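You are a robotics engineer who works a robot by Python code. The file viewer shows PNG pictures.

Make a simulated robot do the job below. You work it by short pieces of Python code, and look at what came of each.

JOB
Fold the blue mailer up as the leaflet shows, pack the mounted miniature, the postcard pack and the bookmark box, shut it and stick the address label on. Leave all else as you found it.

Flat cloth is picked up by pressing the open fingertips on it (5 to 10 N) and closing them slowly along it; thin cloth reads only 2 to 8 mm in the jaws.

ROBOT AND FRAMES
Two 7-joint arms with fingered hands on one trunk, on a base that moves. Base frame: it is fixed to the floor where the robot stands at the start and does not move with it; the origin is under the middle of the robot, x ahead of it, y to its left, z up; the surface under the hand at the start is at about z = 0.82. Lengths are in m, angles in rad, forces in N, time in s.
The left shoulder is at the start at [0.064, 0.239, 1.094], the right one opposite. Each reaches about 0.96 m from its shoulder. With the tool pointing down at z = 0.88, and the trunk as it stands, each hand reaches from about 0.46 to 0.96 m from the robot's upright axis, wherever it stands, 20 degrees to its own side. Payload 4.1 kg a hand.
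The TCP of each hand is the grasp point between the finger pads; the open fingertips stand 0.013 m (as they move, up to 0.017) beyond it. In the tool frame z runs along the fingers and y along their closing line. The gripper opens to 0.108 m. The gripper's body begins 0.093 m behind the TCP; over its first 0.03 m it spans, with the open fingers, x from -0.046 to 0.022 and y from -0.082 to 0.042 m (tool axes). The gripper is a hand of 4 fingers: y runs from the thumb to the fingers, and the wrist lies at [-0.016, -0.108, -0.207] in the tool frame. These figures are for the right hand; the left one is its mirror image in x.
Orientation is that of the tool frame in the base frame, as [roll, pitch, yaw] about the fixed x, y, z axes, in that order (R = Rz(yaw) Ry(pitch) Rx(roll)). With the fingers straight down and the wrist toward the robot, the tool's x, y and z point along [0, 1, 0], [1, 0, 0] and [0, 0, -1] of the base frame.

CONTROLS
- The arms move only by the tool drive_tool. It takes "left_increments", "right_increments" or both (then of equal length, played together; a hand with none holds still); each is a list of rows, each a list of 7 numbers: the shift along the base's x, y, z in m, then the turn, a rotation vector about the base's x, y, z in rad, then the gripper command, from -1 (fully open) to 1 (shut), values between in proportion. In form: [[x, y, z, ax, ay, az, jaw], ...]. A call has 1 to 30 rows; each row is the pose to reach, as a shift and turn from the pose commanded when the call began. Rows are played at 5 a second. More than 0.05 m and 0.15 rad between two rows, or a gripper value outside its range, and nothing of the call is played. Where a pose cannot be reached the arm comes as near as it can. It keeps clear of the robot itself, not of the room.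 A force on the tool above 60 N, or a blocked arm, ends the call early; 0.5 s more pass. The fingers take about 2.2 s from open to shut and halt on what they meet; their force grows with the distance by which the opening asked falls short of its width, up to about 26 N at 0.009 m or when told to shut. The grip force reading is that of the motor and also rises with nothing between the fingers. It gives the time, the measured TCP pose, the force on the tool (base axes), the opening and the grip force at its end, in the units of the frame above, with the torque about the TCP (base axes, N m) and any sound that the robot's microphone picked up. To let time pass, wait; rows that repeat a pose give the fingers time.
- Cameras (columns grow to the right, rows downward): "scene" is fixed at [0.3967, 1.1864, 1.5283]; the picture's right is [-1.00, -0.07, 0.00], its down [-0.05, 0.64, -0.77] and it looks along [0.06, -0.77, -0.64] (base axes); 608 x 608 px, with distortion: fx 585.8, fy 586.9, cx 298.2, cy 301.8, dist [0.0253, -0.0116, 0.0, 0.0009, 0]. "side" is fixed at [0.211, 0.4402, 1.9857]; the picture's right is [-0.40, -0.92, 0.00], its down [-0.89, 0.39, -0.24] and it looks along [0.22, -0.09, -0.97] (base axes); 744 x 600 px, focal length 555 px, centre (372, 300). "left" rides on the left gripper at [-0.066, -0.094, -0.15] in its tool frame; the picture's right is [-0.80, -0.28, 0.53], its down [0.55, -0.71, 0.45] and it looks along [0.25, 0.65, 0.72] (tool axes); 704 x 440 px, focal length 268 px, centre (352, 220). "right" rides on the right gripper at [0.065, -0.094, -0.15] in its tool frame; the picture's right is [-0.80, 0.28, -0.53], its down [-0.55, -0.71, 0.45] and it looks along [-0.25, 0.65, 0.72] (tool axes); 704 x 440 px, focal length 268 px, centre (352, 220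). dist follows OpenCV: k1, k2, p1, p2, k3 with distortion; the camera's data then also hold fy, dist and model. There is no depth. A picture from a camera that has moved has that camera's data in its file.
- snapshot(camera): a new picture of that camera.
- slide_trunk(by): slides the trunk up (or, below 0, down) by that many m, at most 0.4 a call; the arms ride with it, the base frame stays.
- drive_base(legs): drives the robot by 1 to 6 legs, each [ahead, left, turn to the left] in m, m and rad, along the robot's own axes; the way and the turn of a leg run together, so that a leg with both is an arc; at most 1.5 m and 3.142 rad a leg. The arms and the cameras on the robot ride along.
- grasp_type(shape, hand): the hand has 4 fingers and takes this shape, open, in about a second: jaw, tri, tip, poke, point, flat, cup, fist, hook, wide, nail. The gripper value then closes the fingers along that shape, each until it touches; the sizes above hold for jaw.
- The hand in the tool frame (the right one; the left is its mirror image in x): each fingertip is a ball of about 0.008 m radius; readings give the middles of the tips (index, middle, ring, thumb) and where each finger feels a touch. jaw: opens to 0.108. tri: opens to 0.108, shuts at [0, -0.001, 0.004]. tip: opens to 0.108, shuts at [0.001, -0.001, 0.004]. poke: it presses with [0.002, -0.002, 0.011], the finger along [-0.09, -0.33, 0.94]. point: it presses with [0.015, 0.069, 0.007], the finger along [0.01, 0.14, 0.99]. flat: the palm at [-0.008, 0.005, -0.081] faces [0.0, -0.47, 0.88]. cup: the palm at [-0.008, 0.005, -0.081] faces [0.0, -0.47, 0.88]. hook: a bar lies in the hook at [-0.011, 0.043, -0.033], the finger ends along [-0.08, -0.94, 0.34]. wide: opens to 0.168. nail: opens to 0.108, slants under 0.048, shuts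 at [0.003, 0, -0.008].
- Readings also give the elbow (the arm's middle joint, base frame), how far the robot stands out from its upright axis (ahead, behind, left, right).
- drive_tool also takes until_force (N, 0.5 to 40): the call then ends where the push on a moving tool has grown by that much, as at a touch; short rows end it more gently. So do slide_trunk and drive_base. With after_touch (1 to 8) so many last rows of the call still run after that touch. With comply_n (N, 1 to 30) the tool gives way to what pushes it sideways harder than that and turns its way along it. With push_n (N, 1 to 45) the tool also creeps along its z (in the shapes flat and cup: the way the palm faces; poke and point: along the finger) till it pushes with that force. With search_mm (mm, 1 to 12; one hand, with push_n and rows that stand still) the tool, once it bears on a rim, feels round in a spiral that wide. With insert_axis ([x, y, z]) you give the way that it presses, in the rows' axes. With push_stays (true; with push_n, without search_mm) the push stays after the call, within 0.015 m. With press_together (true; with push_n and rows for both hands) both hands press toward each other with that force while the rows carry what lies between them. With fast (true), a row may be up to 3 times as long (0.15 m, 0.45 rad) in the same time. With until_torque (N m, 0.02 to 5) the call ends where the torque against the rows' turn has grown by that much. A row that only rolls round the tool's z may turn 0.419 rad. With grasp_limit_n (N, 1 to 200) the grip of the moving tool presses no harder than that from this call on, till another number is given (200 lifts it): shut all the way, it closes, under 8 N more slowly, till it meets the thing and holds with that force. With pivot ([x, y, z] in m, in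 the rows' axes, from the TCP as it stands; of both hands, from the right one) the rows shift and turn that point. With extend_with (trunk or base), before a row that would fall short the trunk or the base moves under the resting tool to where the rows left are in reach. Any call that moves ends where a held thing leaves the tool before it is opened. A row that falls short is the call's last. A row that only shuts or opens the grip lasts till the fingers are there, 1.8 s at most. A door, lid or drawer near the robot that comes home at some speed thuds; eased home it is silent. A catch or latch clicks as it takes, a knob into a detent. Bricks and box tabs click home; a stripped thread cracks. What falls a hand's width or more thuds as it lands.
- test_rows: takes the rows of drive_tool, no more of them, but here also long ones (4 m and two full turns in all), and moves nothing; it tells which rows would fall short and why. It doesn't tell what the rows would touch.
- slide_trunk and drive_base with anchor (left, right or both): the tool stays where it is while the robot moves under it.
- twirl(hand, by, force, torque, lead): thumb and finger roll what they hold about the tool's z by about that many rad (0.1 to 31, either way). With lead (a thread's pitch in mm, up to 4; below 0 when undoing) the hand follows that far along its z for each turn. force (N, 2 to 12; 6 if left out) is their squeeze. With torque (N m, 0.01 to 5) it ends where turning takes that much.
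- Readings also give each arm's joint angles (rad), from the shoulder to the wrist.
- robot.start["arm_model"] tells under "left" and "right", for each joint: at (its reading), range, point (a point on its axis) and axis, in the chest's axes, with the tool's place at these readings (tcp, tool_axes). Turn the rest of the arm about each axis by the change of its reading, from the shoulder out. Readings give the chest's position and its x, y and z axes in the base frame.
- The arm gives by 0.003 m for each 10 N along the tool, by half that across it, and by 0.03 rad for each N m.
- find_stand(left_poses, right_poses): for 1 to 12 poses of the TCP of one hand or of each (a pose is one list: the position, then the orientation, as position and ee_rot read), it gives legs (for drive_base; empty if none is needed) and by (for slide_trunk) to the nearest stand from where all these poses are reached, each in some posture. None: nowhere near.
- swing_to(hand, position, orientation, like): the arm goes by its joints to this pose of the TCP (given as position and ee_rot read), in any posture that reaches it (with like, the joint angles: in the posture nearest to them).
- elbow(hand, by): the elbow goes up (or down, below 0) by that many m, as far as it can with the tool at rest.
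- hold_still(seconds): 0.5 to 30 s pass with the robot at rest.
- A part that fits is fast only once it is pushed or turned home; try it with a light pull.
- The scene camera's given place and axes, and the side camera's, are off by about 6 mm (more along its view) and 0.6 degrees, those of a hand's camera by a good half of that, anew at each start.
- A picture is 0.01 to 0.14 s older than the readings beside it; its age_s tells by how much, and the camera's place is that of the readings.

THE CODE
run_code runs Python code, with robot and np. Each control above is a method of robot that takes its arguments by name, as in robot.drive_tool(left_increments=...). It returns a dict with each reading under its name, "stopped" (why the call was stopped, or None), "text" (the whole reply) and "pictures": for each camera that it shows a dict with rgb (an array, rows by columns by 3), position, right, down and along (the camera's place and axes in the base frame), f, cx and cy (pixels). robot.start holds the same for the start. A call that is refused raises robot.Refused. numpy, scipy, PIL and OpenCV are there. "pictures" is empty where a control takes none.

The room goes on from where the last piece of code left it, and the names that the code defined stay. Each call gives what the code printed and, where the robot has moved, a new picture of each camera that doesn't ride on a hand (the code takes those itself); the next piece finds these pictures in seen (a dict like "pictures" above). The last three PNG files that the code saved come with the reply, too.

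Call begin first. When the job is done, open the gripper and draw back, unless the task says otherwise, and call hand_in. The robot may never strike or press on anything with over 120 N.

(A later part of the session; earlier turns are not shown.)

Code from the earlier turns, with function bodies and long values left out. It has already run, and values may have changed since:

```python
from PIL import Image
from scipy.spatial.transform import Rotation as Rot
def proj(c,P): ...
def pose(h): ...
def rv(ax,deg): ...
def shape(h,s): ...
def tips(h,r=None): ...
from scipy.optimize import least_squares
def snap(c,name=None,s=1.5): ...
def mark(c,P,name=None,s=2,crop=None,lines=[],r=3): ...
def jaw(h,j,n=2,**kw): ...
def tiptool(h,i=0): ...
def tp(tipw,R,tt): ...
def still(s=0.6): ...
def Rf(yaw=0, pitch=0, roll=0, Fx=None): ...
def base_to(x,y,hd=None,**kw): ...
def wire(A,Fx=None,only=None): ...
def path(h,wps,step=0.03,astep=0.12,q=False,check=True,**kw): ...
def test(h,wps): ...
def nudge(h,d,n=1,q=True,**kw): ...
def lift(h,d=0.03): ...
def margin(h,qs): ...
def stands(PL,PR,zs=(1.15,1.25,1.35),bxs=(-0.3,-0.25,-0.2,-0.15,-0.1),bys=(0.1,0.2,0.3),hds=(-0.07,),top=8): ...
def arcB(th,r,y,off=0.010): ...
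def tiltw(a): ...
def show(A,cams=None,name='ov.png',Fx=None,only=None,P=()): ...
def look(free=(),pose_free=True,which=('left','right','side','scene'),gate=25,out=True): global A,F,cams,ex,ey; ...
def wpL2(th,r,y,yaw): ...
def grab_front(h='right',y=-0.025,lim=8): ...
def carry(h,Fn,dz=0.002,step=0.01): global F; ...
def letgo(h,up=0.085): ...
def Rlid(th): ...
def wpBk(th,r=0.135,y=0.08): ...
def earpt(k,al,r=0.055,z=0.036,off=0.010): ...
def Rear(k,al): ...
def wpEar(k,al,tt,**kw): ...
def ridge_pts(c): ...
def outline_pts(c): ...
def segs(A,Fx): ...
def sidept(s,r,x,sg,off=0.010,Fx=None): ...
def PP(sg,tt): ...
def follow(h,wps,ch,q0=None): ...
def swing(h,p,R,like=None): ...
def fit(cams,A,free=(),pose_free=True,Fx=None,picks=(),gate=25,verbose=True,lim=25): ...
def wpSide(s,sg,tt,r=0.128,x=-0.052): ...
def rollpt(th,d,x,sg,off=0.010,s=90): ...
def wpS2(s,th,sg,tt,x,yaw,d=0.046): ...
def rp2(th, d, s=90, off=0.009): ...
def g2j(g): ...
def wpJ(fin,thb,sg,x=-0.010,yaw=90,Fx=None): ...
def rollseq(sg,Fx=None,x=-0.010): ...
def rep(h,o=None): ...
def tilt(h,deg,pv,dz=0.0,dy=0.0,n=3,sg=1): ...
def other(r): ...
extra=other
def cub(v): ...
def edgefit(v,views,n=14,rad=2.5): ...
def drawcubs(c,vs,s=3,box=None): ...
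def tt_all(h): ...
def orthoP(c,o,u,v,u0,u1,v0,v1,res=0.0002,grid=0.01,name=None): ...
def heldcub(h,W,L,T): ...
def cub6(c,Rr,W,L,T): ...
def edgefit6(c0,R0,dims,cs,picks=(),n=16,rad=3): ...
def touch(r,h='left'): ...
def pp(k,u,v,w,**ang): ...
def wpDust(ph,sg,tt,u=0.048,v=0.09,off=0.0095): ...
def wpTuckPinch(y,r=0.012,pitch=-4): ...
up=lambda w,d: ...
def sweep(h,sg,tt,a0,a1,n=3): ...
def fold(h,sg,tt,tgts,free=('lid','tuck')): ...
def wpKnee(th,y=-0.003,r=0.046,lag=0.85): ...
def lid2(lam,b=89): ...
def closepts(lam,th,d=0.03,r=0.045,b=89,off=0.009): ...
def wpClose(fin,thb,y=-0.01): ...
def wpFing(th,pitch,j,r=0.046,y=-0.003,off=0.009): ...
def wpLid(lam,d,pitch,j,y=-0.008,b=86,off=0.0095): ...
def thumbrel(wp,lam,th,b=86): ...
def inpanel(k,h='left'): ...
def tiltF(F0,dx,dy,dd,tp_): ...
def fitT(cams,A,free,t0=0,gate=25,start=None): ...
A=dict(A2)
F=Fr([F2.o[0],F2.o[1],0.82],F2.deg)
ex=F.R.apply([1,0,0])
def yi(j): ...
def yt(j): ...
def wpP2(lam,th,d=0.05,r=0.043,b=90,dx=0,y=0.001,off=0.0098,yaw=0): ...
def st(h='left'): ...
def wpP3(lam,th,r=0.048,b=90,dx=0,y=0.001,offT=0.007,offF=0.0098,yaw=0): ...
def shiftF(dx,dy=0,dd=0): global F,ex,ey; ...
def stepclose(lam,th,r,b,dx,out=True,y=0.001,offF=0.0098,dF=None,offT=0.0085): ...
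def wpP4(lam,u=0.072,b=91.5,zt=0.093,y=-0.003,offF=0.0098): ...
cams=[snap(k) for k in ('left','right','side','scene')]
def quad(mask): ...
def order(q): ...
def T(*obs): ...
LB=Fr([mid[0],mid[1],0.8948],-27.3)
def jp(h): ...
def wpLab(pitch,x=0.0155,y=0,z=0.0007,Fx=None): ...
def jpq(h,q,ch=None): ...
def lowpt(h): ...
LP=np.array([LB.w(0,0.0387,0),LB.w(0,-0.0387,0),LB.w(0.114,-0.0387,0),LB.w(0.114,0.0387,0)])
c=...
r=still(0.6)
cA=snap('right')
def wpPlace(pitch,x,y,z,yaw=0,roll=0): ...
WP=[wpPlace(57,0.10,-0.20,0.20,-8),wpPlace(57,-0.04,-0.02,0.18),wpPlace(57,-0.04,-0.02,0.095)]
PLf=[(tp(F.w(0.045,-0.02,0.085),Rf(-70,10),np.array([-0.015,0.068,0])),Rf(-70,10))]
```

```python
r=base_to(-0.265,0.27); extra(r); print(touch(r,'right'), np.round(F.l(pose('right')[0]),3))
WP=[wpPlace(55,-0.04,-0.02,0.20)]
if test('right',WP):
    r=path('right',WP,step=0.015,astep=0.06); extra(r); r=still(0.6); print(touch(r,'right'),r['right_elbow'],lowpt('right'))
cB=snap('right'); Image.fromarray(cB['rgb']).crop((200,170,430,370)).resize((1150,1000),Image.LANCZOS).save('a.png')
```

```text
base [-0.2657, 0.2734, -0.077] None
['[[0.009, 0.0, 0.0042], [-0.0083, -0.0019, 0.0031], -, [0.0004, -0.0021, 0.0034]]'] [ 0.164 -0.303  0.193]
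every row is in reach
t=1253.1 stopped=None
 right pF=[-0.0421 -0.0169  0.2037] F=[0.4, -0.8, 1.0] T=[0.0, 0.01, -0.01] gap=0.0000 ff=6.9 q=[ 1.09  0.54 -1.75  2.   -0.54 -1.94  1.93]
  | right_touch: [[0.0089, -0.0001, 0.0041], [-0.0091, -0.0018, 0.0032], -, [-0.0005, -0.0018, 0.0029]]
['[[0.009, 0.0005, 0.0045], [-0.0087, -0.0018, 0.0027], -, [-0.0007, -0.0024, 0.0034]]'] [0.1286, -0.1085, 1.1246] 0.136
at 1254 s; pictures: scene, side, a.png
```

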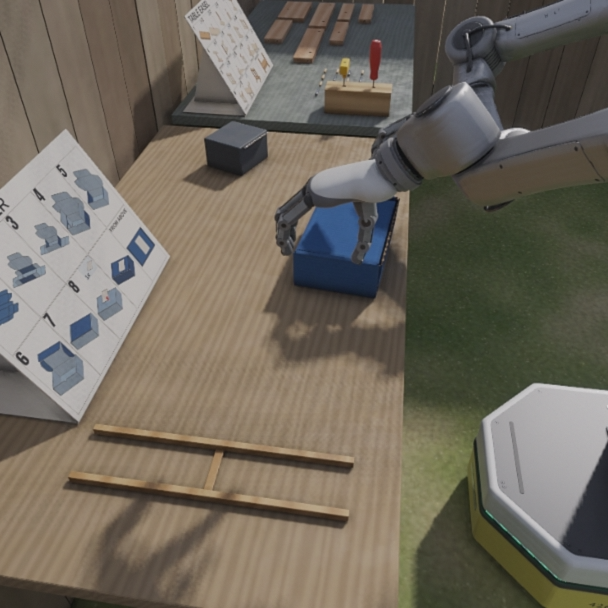

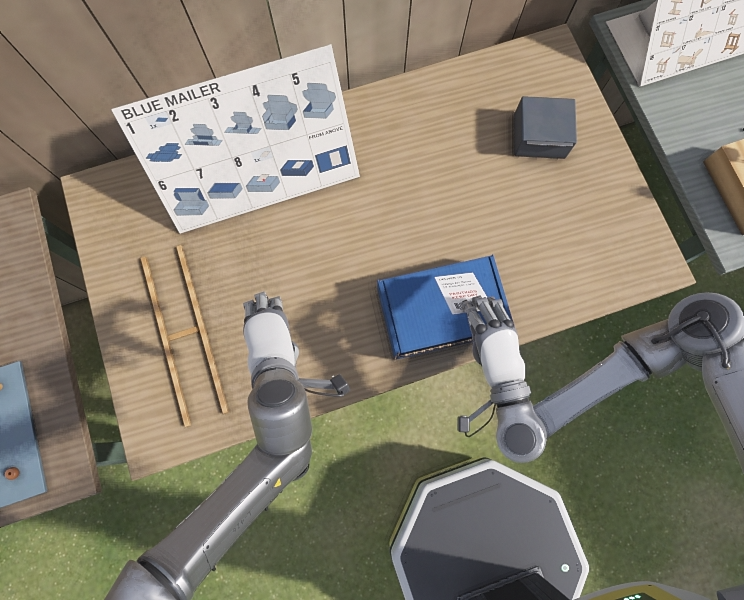

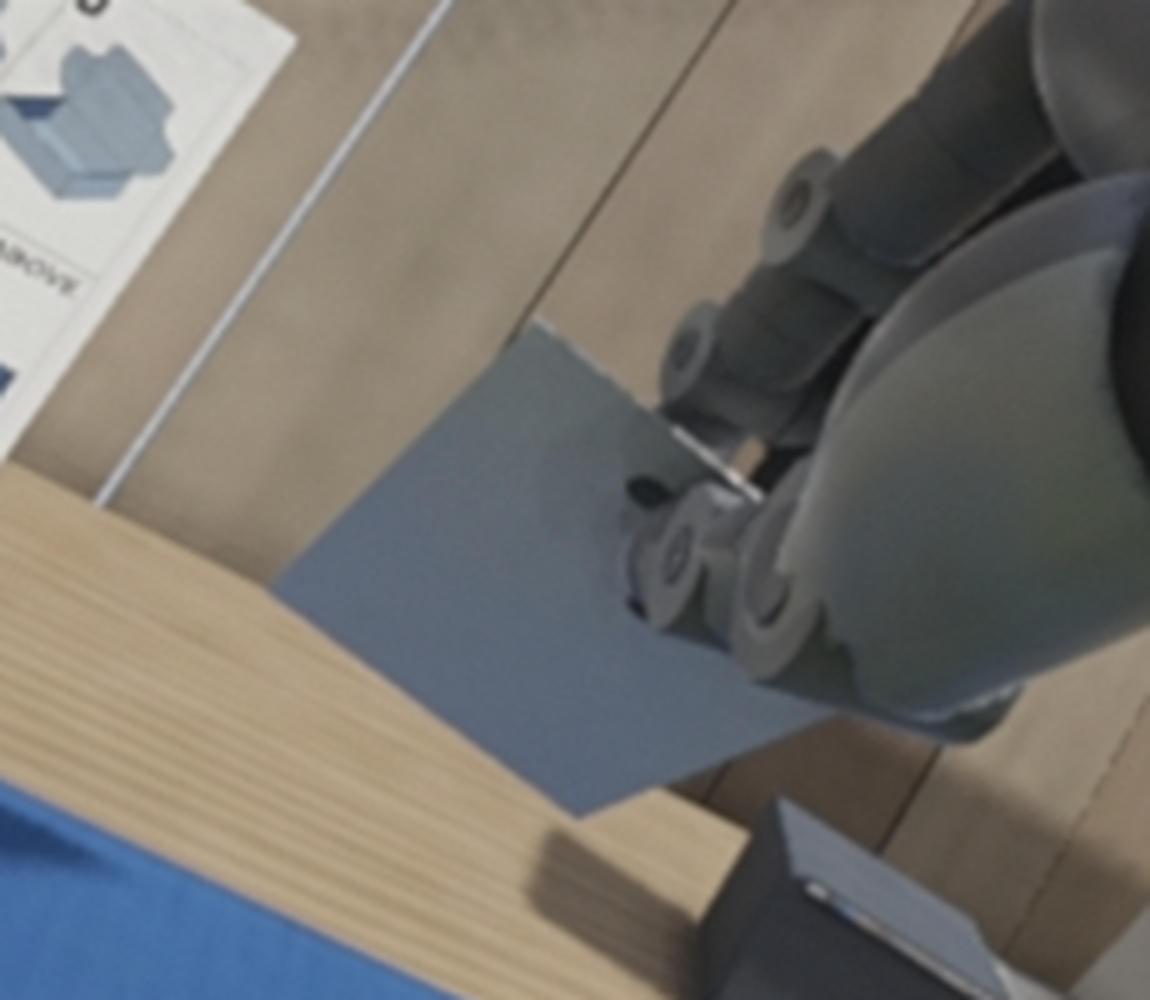

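```python
shape('left','point'); ttl=tiptool('left',0)
Rl=Rf(-75,10); wl=[(tp(F.w(0.10,0.16,0.22),Rf(-45,10),ttl),Rf(-45,10)),(tp(F.w(0.075,0.05,0.15),Rl,ttl),Rl)]
if test('left',wl+[(tp(F.w(0.045,-0.02,0.085),Rl,ttl),Rl)]):
    r=path('left',wl,step=0.025); extra(r); still(0.6)
look(free=(),gate=12); print(F.o,F.deg)
Image.fromarray(cams[0]['rgb']).resize((1408,880),Image.LANCZOS).save('a.png')
```

```text
left point tips [[-0.0151, 0.0692, -0.0009], [0.0115, -0.0092, -0.0557], [0.0272, -0.011, -0.0655], [-0.0106, 0.0359, -0.0292]] gap 0.0001
every row is in reach
t=1258.5 stopped=None
 left pF=[0.0743 0.1161 0.138 ] F=[-0.3, -0.3, 1.0] T=[-0.03, 0.01, 0.05] gap=0.1036 ff=0.0 q=[ 1.62  0.69 -2.3   1.17  0.38  0.7   1.18]
  | right_touch: [[0.0092, 0.0003, 0.004], [-0.0088, -0.0022, 0.0028], -, [-0.0002, -0.0024, 0.0028]]
fit: o [0.3812 0.2046 0.82  ] deg -10.05 {} median px 0.58 n [335, 151, 100, 104]
[0.3812 0.2046 0.82  ] -10.051363330118367
at 1259 s; pictures: scene, side, ov1.png, ov2.png, a.png
```

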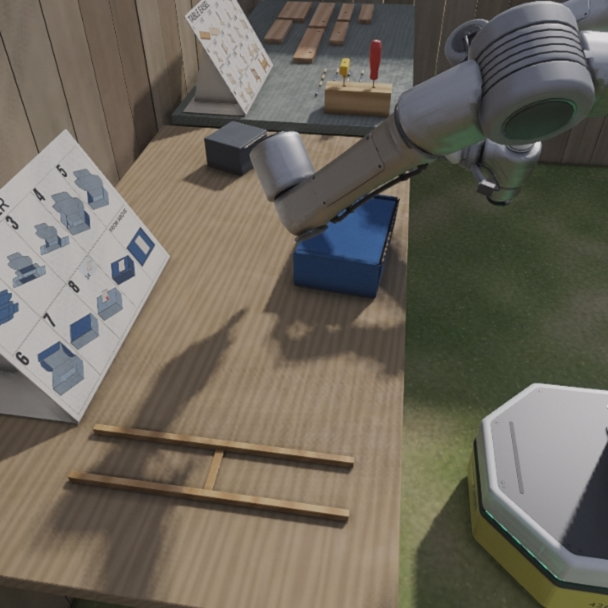

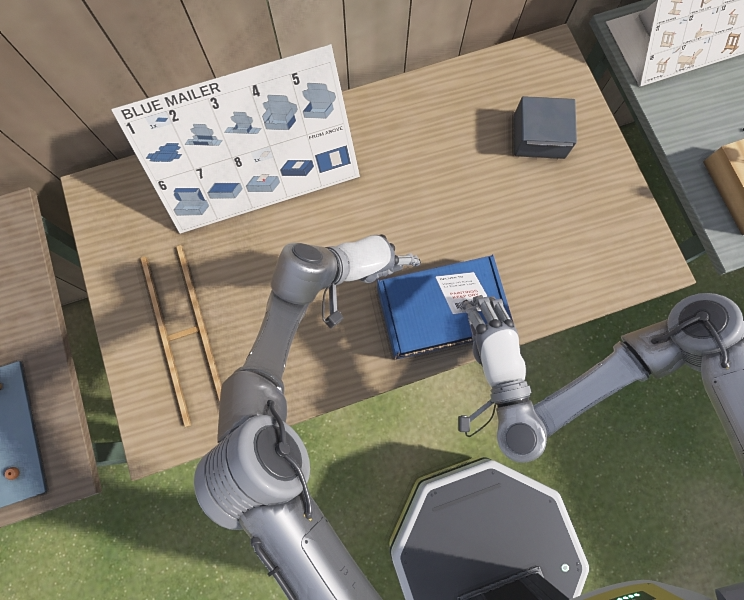

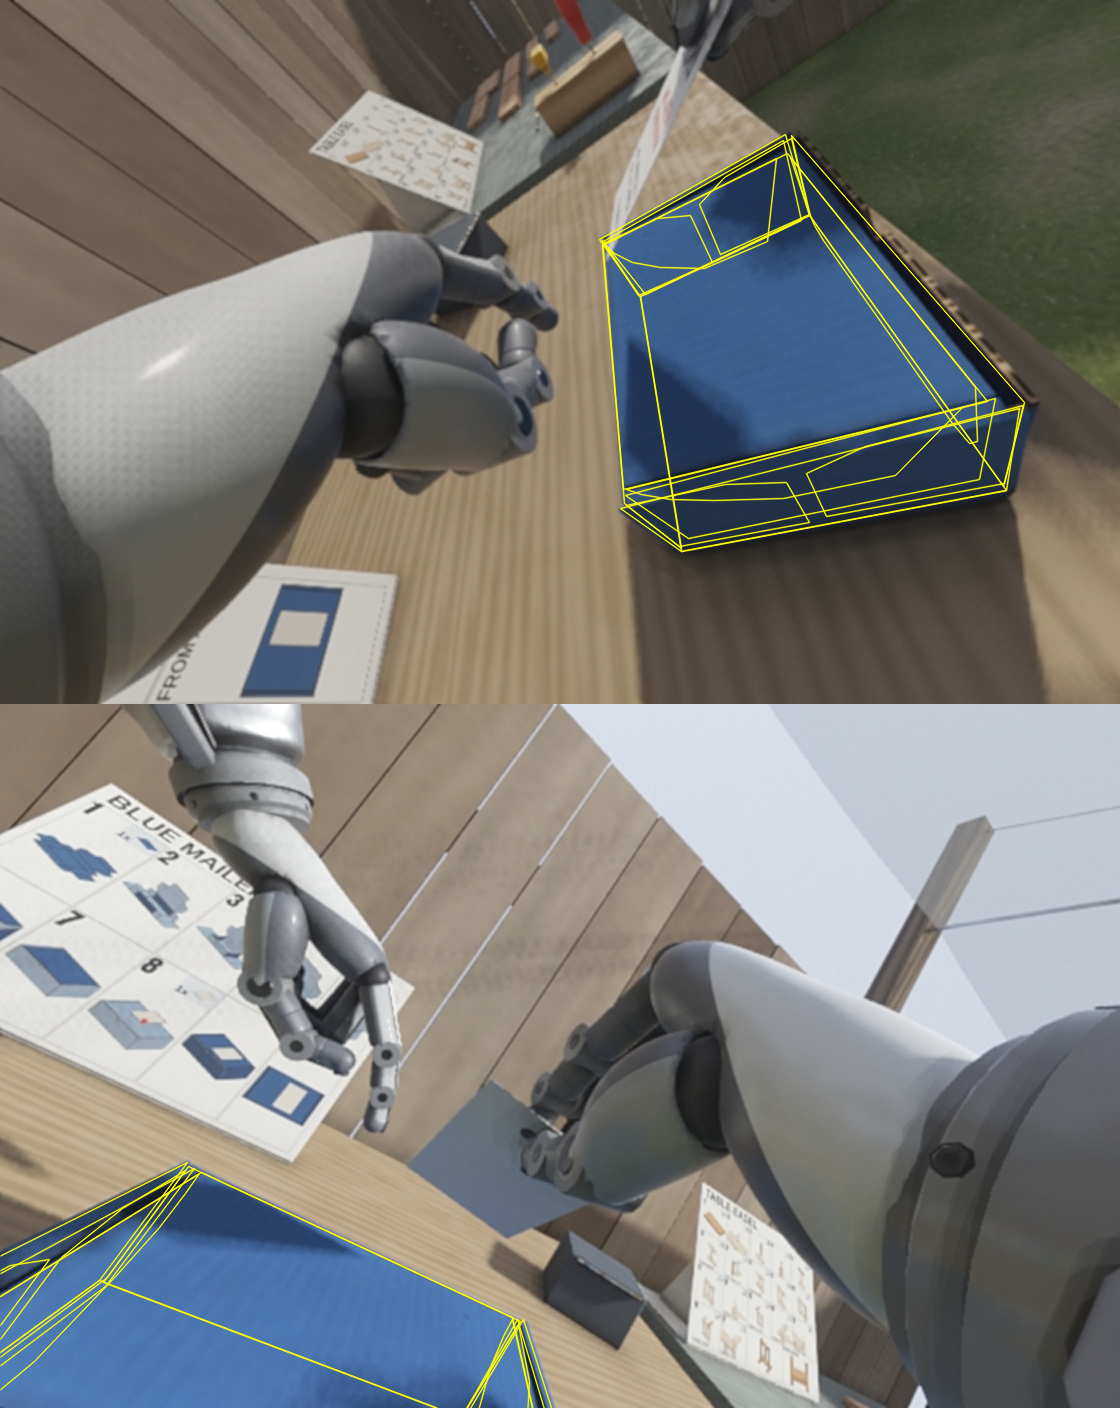

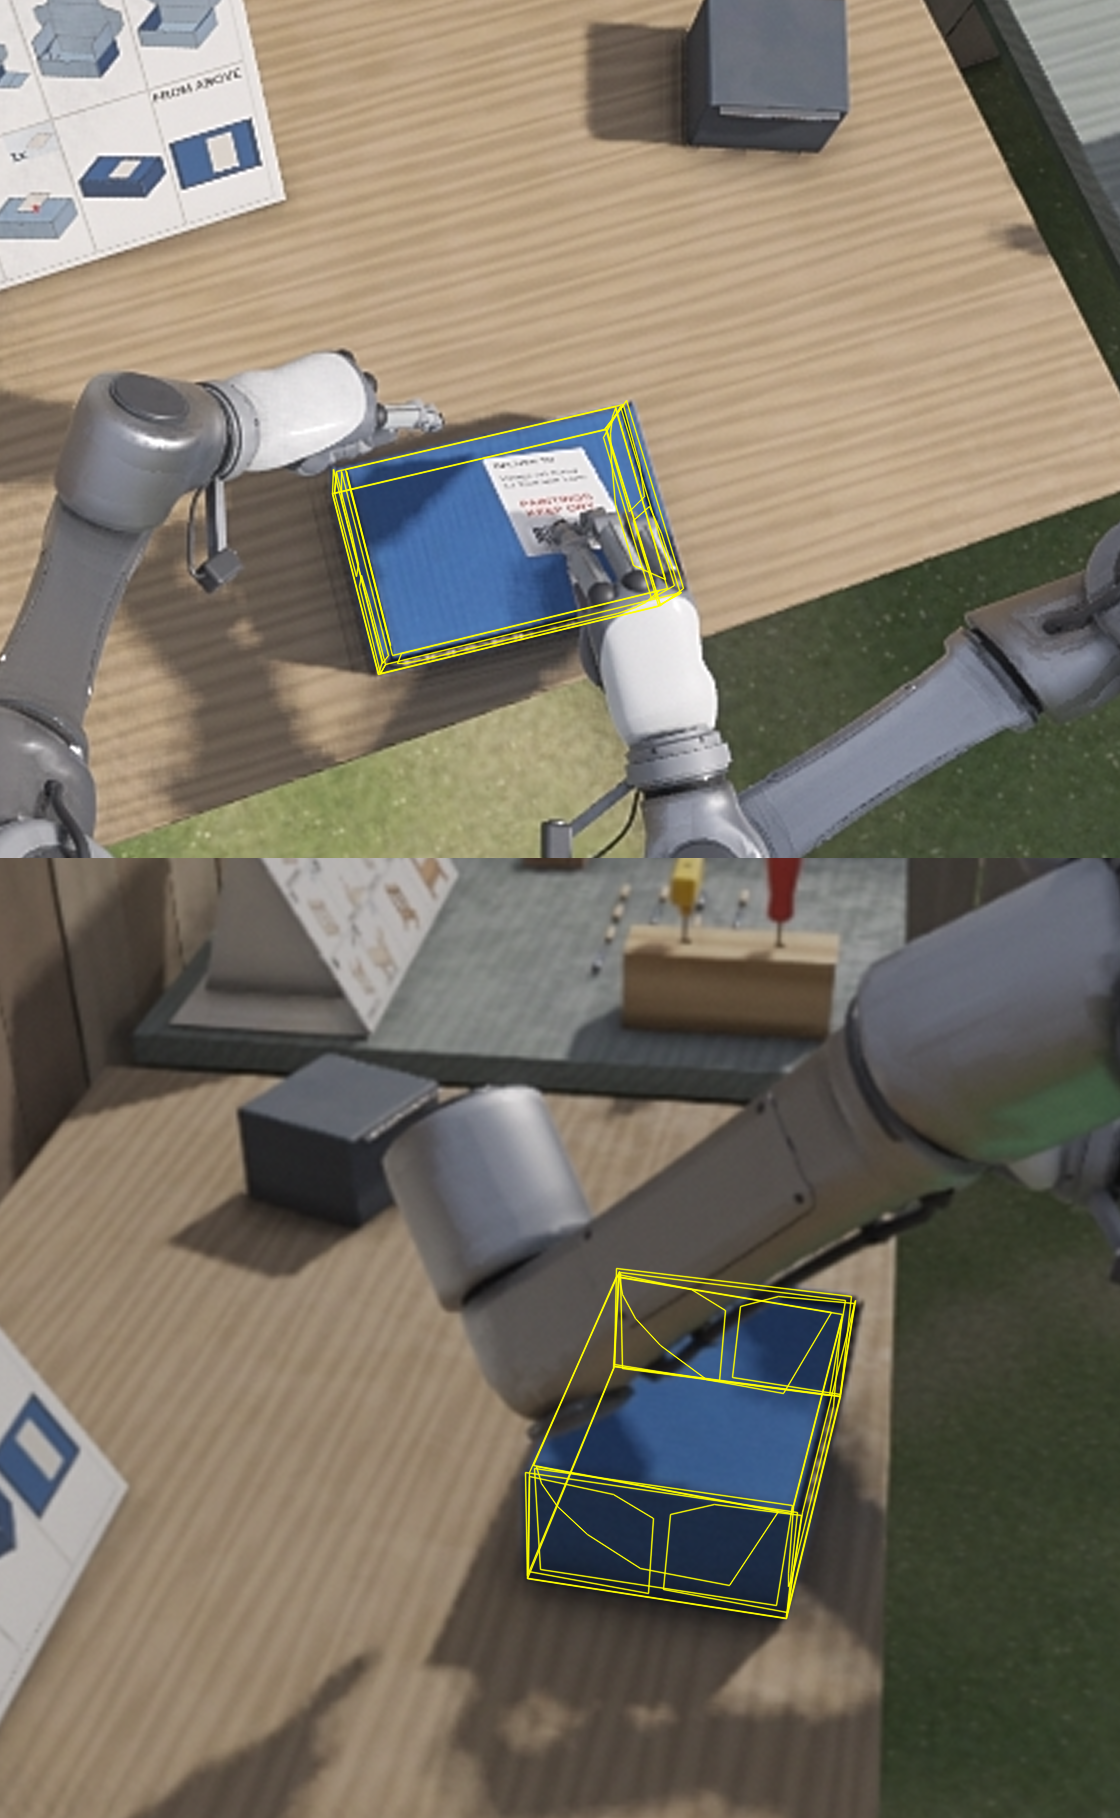

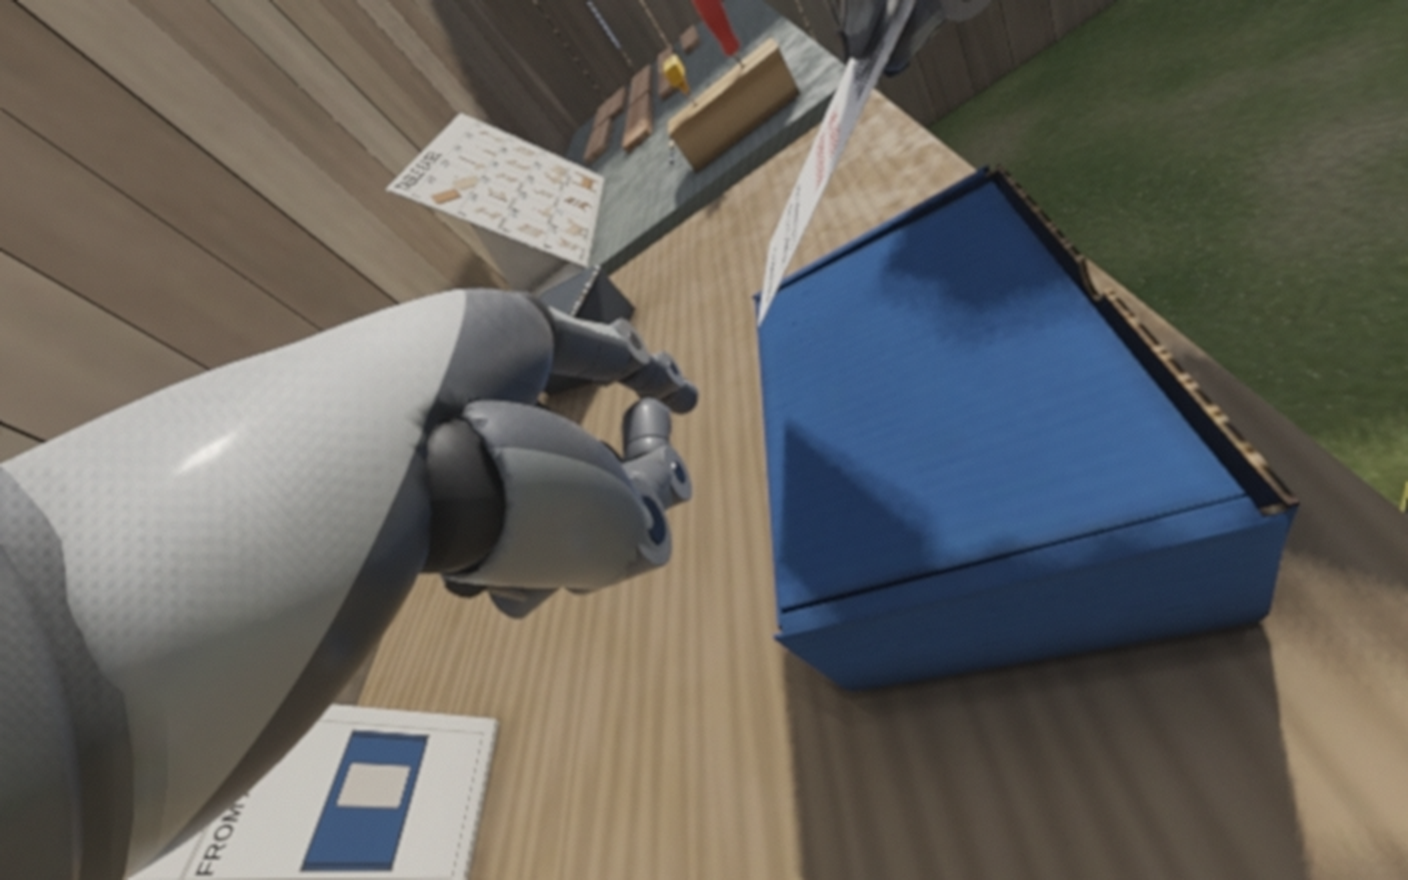

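```python
LW,LL=0.0770,0.1140
LC={'NL':[-LL/2,LW/2,0],'NR':[-LL/2,-LW/2,0],'FR':[LL/2,-LW/2,0],'FL':[LL/2,LW/2,0]}
def fitlab(obs,R0,p0):
    def res(v):
        R=Rot.from_rotvec(v[3:])*R0; return np.concatenate([w*(proj(c,p0+v[:3]+R.apply(LC[k]))[0]-np.array(px)) for c,k,px,w in obs])
    s=least_squares(res,np.zeros(6)+1e-4,x_scale=[.01]*3+[.1]*3); print('res',np.round(s.fun,1)); return Rot.from_rotvec(s.x[3:])*R0,p0+s.x[:3]
cl,cr_,cs_=cams[0],cams[1],cams[2]
k5=lambda x,y:(200+x/5-0.4,170+y/5-0.4)
obs=[(cr_,'NL',k5(536,314),1),(cr_,'FL',k5(269,586),1),(cr_,'FR',k5(580,821),1),(cl,'FL',(379.7,163.5),1),(cl,'FR',(385.3,119.5),1),
     (cs_,'FL',(250+484/2.6-.3,100+458/2.6-.3),0.5),(cs_,'FR',(250+583/2.6-.3,100+447/2.6-.3),0.5),(cs_,'NL',(250+528/2.6-.3,100+556/2.6-.3),0.5)]
pR,RR=pose('right'); R0=F.R*rv('y',35); p0=pR+RR.apply([0,0,0.045])
Rlab,plab=fitlab(obs,R0,p0)
print('corners F',{k:np.round(F.l(plab+Rlab.apply(v)),4).tolist() for k,v in LC.items()})
print('euler in F (zyx)',np.round((F.R.inv()*Rlab).as_euler('ZYX',degrees=True),1))
Rh=RR.inv()*Rlab; ph=RR.inv().apply(plab-pR); print('in tool',{k:np.round(ph+Rh.apply(v),4).tolist() for k,v in LC.items()})
Rlab2,plab2=fitlab(obs[:3]+[(cs_,k,px,0.1) for c,k,px,w in obs[5:]],Rlab,plab); print('right only',{k:np.round(RR.inv().apply(plab2+Rlab2.apply(v)-pR),4).tolist() for k,v in LC.items()})
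```

```text
res [-0.3 -0.3 -1.   0.6  1.2  0.4 -0.6 -1.8 -0.6  1.6 -0.8  0.7 -0.5  0.5 -0.3  0.6]
corners F {'NL': [-0.0502, 0.0182, 0.2136], 'NR': [-0.0568, -0.0581, 0.2052], 'FR': [0.0334, -0.0582, 0.1354], 'FL': [0.0399, 0.0181, 0.1437]}
euler in F (zyx) [-0.1 37.8  7.9]
in tool {'NL': [0.0376, 0.0024, -0.0128], 'NR': [-0.0388, -0.0076, -0.0123], 'FR': [-0.0373, -0.0136, 0.1015], 'FL': [0.039, -0.0036, 0.101]}
res [ 0.   0.  -0.1 -0.1  0.1  0.1 -0.2 -0.1 -0.2 -0.1 -0.1 -0.2]
right only {'NL': [0.0365, 0.0057, -0.0078], 'NR': [-0.0397, -0.0056, -0.0073], 'FR': [-0.038, -0.0121, 0.1065], 'FL': [0.0382, -0.0008, 0.106]}
at 1259 s; pictures: none, as the robot has not moved
```

```python
def wpEdge(tilt,x=0.0565,y=-0.020,z=0.0772,yaw=0):
    Rl_=F.R*rv('z',yaw)*rv('y',tilt); pl_=F.w(x,y,z)-Rl_.apply([LL/2,0,0]); Rhand=Rl_*Rh.inv(); return (pl_-Rhand.apply(ph),Rhand)
def labnow():
    p,R=pose('right'); return np.array([p+R.apply(ph+Rh.apply(LC[k])) for k in ('NL','NR','FR','FL')])
w=wpEdge(38,z=0.082); print(F.l(w[0]),np.round((Rf(0,0).inv()*w[1]).as_rotvec(degrees=True),1))
if test('right',[wpEdge(38,z=0.11),w,(w[0]+[0,0,-0.045]-0.02*ex,w[1])]):
    r=path('right',[wpEdge(38,z=0.11),w],step=0.008,astep=0.05); extra(r); r=still(0.6); print(touch(r,'right'),lowpt('right'))
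print(np.round([F.l(p) for p in labnow()],4))
cams=[snap(k) for k in ('left','right','side','scene')]
TG=np.array([F.w(x,y,0.0769-(0.0565-x)*0.049) for x,y in ((-0.0575,0.0185),(-0.0575,-0.0585),(0.0565,-0.0585),(0.0565,0.0185),(-0.0575,0.0185))])
Wl=wire(A,F,('lid',))
Image.fromarray(mark(cams[0],list(labnow()),lines=[TG]+Wl,s=3.2,crop=(330,40,680,360))).save('a.png')
Image.fromarray(mark(cams[1],list(labnow()),lines=[TG]+Wl,s=3,crop=(60,150,440,440))).save('b.png')
Image.fromarray(mark(cams[2],list(labnow()),lines=[TG]+Wl,s=7,crop=(365,240,525,370))).save('c.png')
```

```text
[-0.0216 -0.0191  0.1471] [-55.   -3.9  -6.7]
every row is in reach
t=1261.4 stopped=None
 right pF=[-0.0231 -0.0215  0.1452] F=[-0.5, 0.4, 0.1] T=[-0.02, 0.02, -0.02] gap=0.0000 ff=7.2 q=[ 1.01  0.56 -1.77  1.86 -0.62 -1.74  1.91]
  | right_touch: [[0.0093, -0.0006, 0.0038], [-0.0088, -0.002, 0.0025], -, [-0.0001, -0.0019, 0.0027]]
['[[0.0092, -0.0008, 0.0041], [-0.0088, -0.0033, 0.0025], -, [-0.0003, -0.0025, 0.0028]]'] 0.084
[[-0.0351  0.016   0.1506]
 [-0.0347 -0.061   0.1502]
 [ 0.0546 -0.0601  0.0793]
 [ 0.0542  0.0169  0.0798]]
at 1262 s; pictures: scene, side, a.png, b.png, c.png
```

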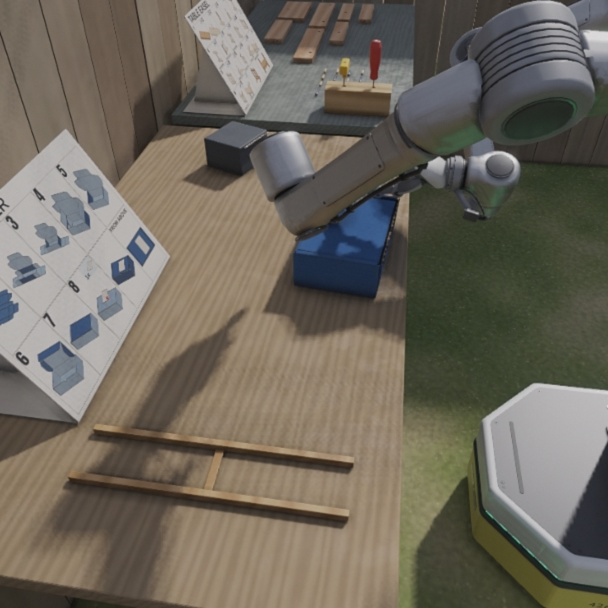

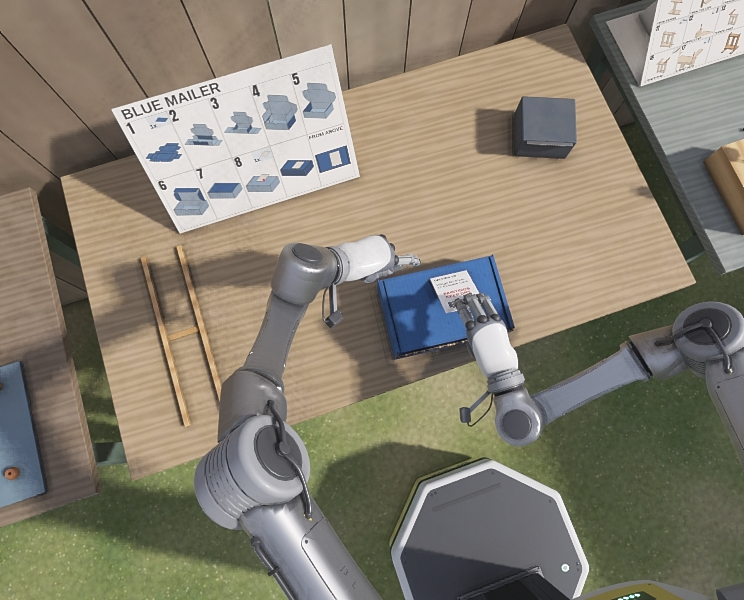

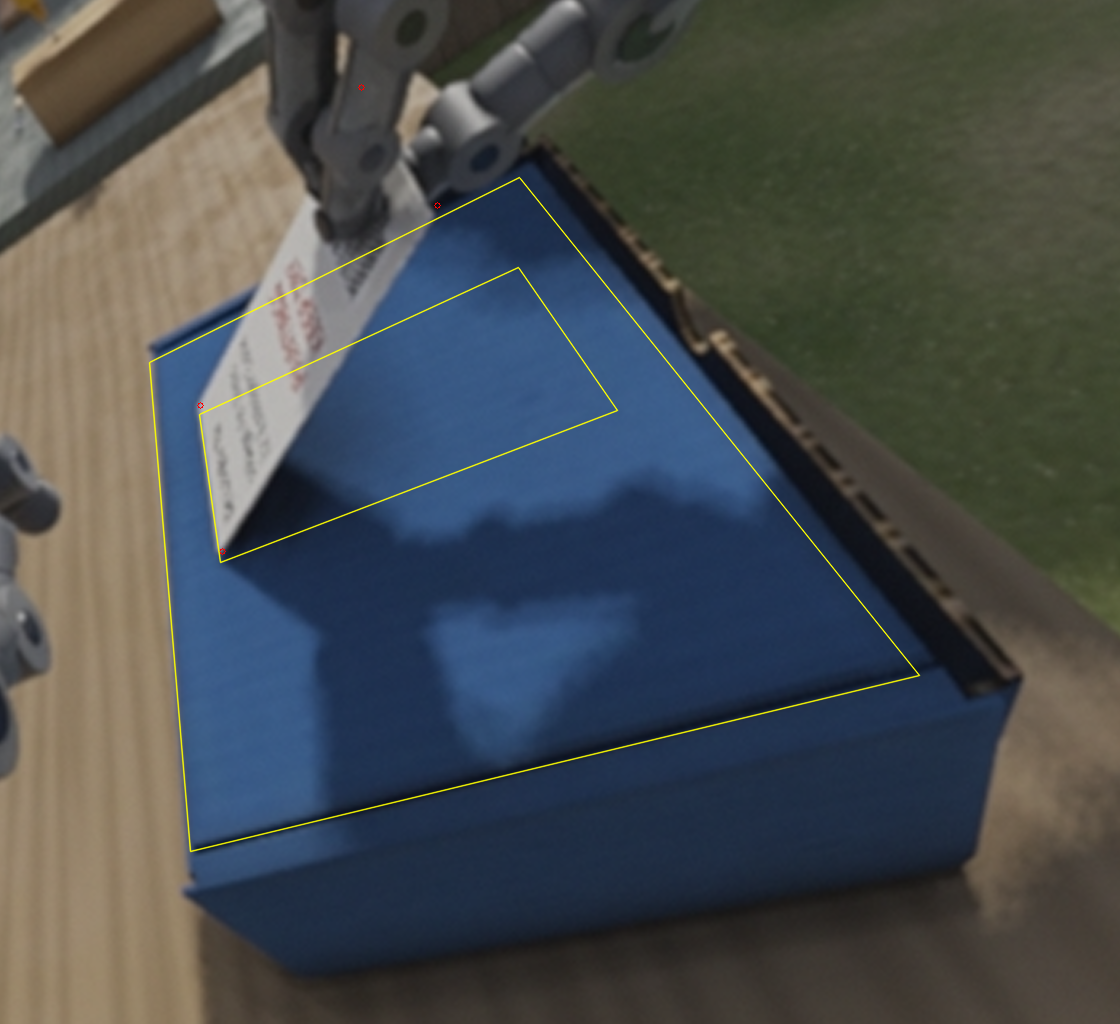

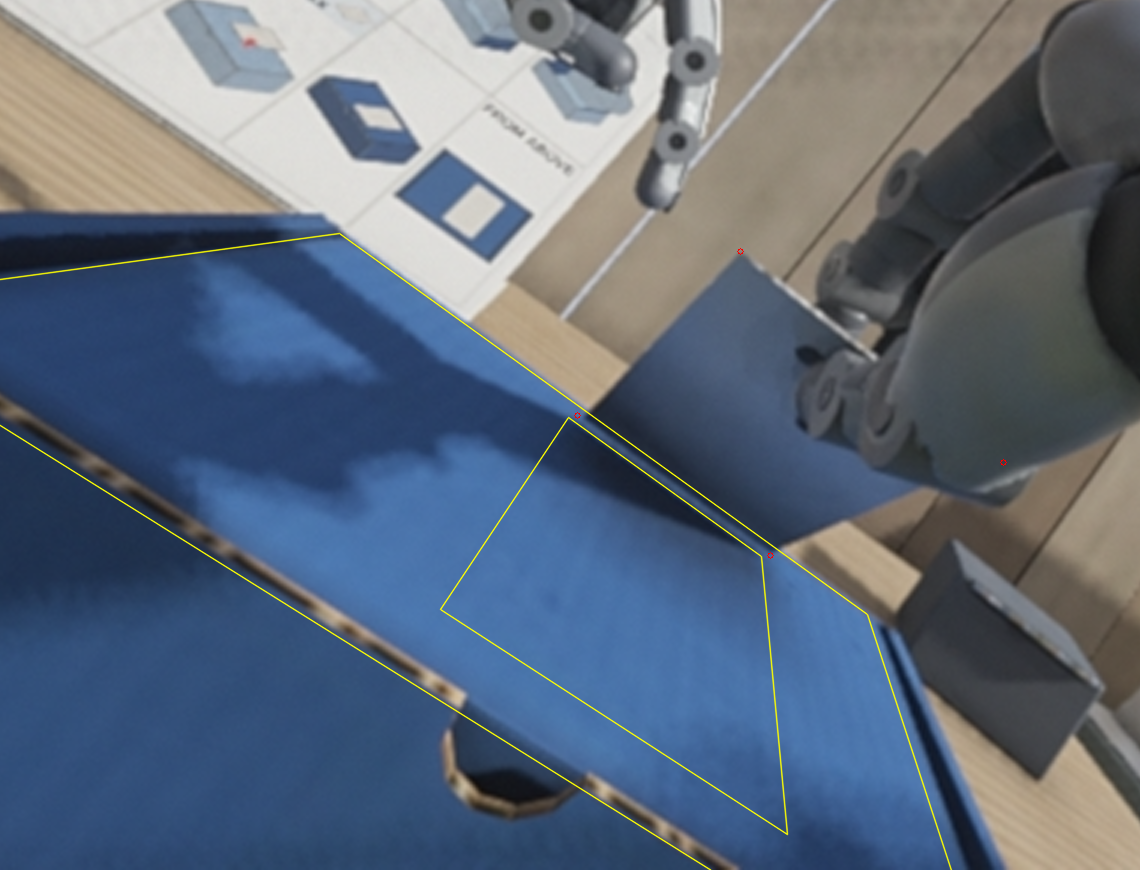

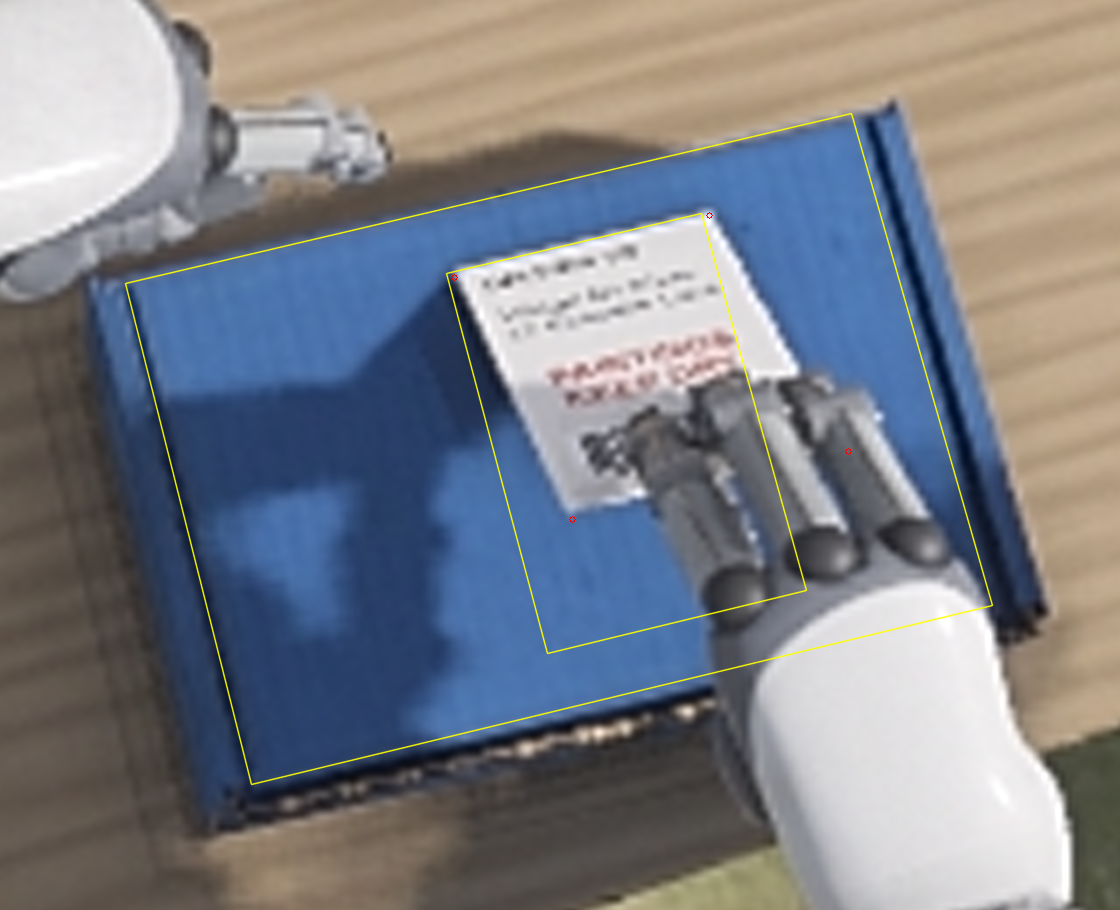

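```python
p0,R0=pose('right'); l0=F.l(p0)
def dP(phi): return np.array([(0.0558-0.0985*np.cos(np.radians(phi)))-(-0.0226),0,0.0775+0.0985*np.sin(np.radians(phi))-0.1407])
W=[(F.w(*(l0+dP(phi))),R0) for phi in (38,33,28,23,19)]
r=path('right',W,step=0.004,q=True,until_force=3.5); extra(r); r=still(0.6); print(np.round(F.R.inv().apply(r['right_force']),1),np.round(F.R.inv().apply(r['right_torque']),2),touch(r,'right'),lowpt('right'),F.l(pose('right')[0]))
def labviews(P=()):
    global cams
    cams=[snap(k) for k in ('left','right','side','scene')]
    Image.fromarray(mark(cams[0],list(P),lines=[TG],s=3.2,crop=(330,40,680,360))).save('a.png')
    Image.fromarray(mark(cams[1],list(P),lines=[TG],s=3,crop=(100,130,480,440))).save('b.png')
    Image.fromarray(mark(cams[2],list(P),lines=[TG],s=7,crop=(365,240,525,370))).save('c.png')
labviews()
```

```text
[0.3 0.4 0.2] [ 0.05 -0.04 -0.01] ['[[0.0092, 0.0003, 0.0061], [-0.0099, -0.0027, 0.0044], -, [0.0002, -0.0019, 0.0023]]'] 0.054 [-0.0387 -0.0214  0.1149]
at 1266 s; pictures: scene, side, a.png, b.png, c.png
```

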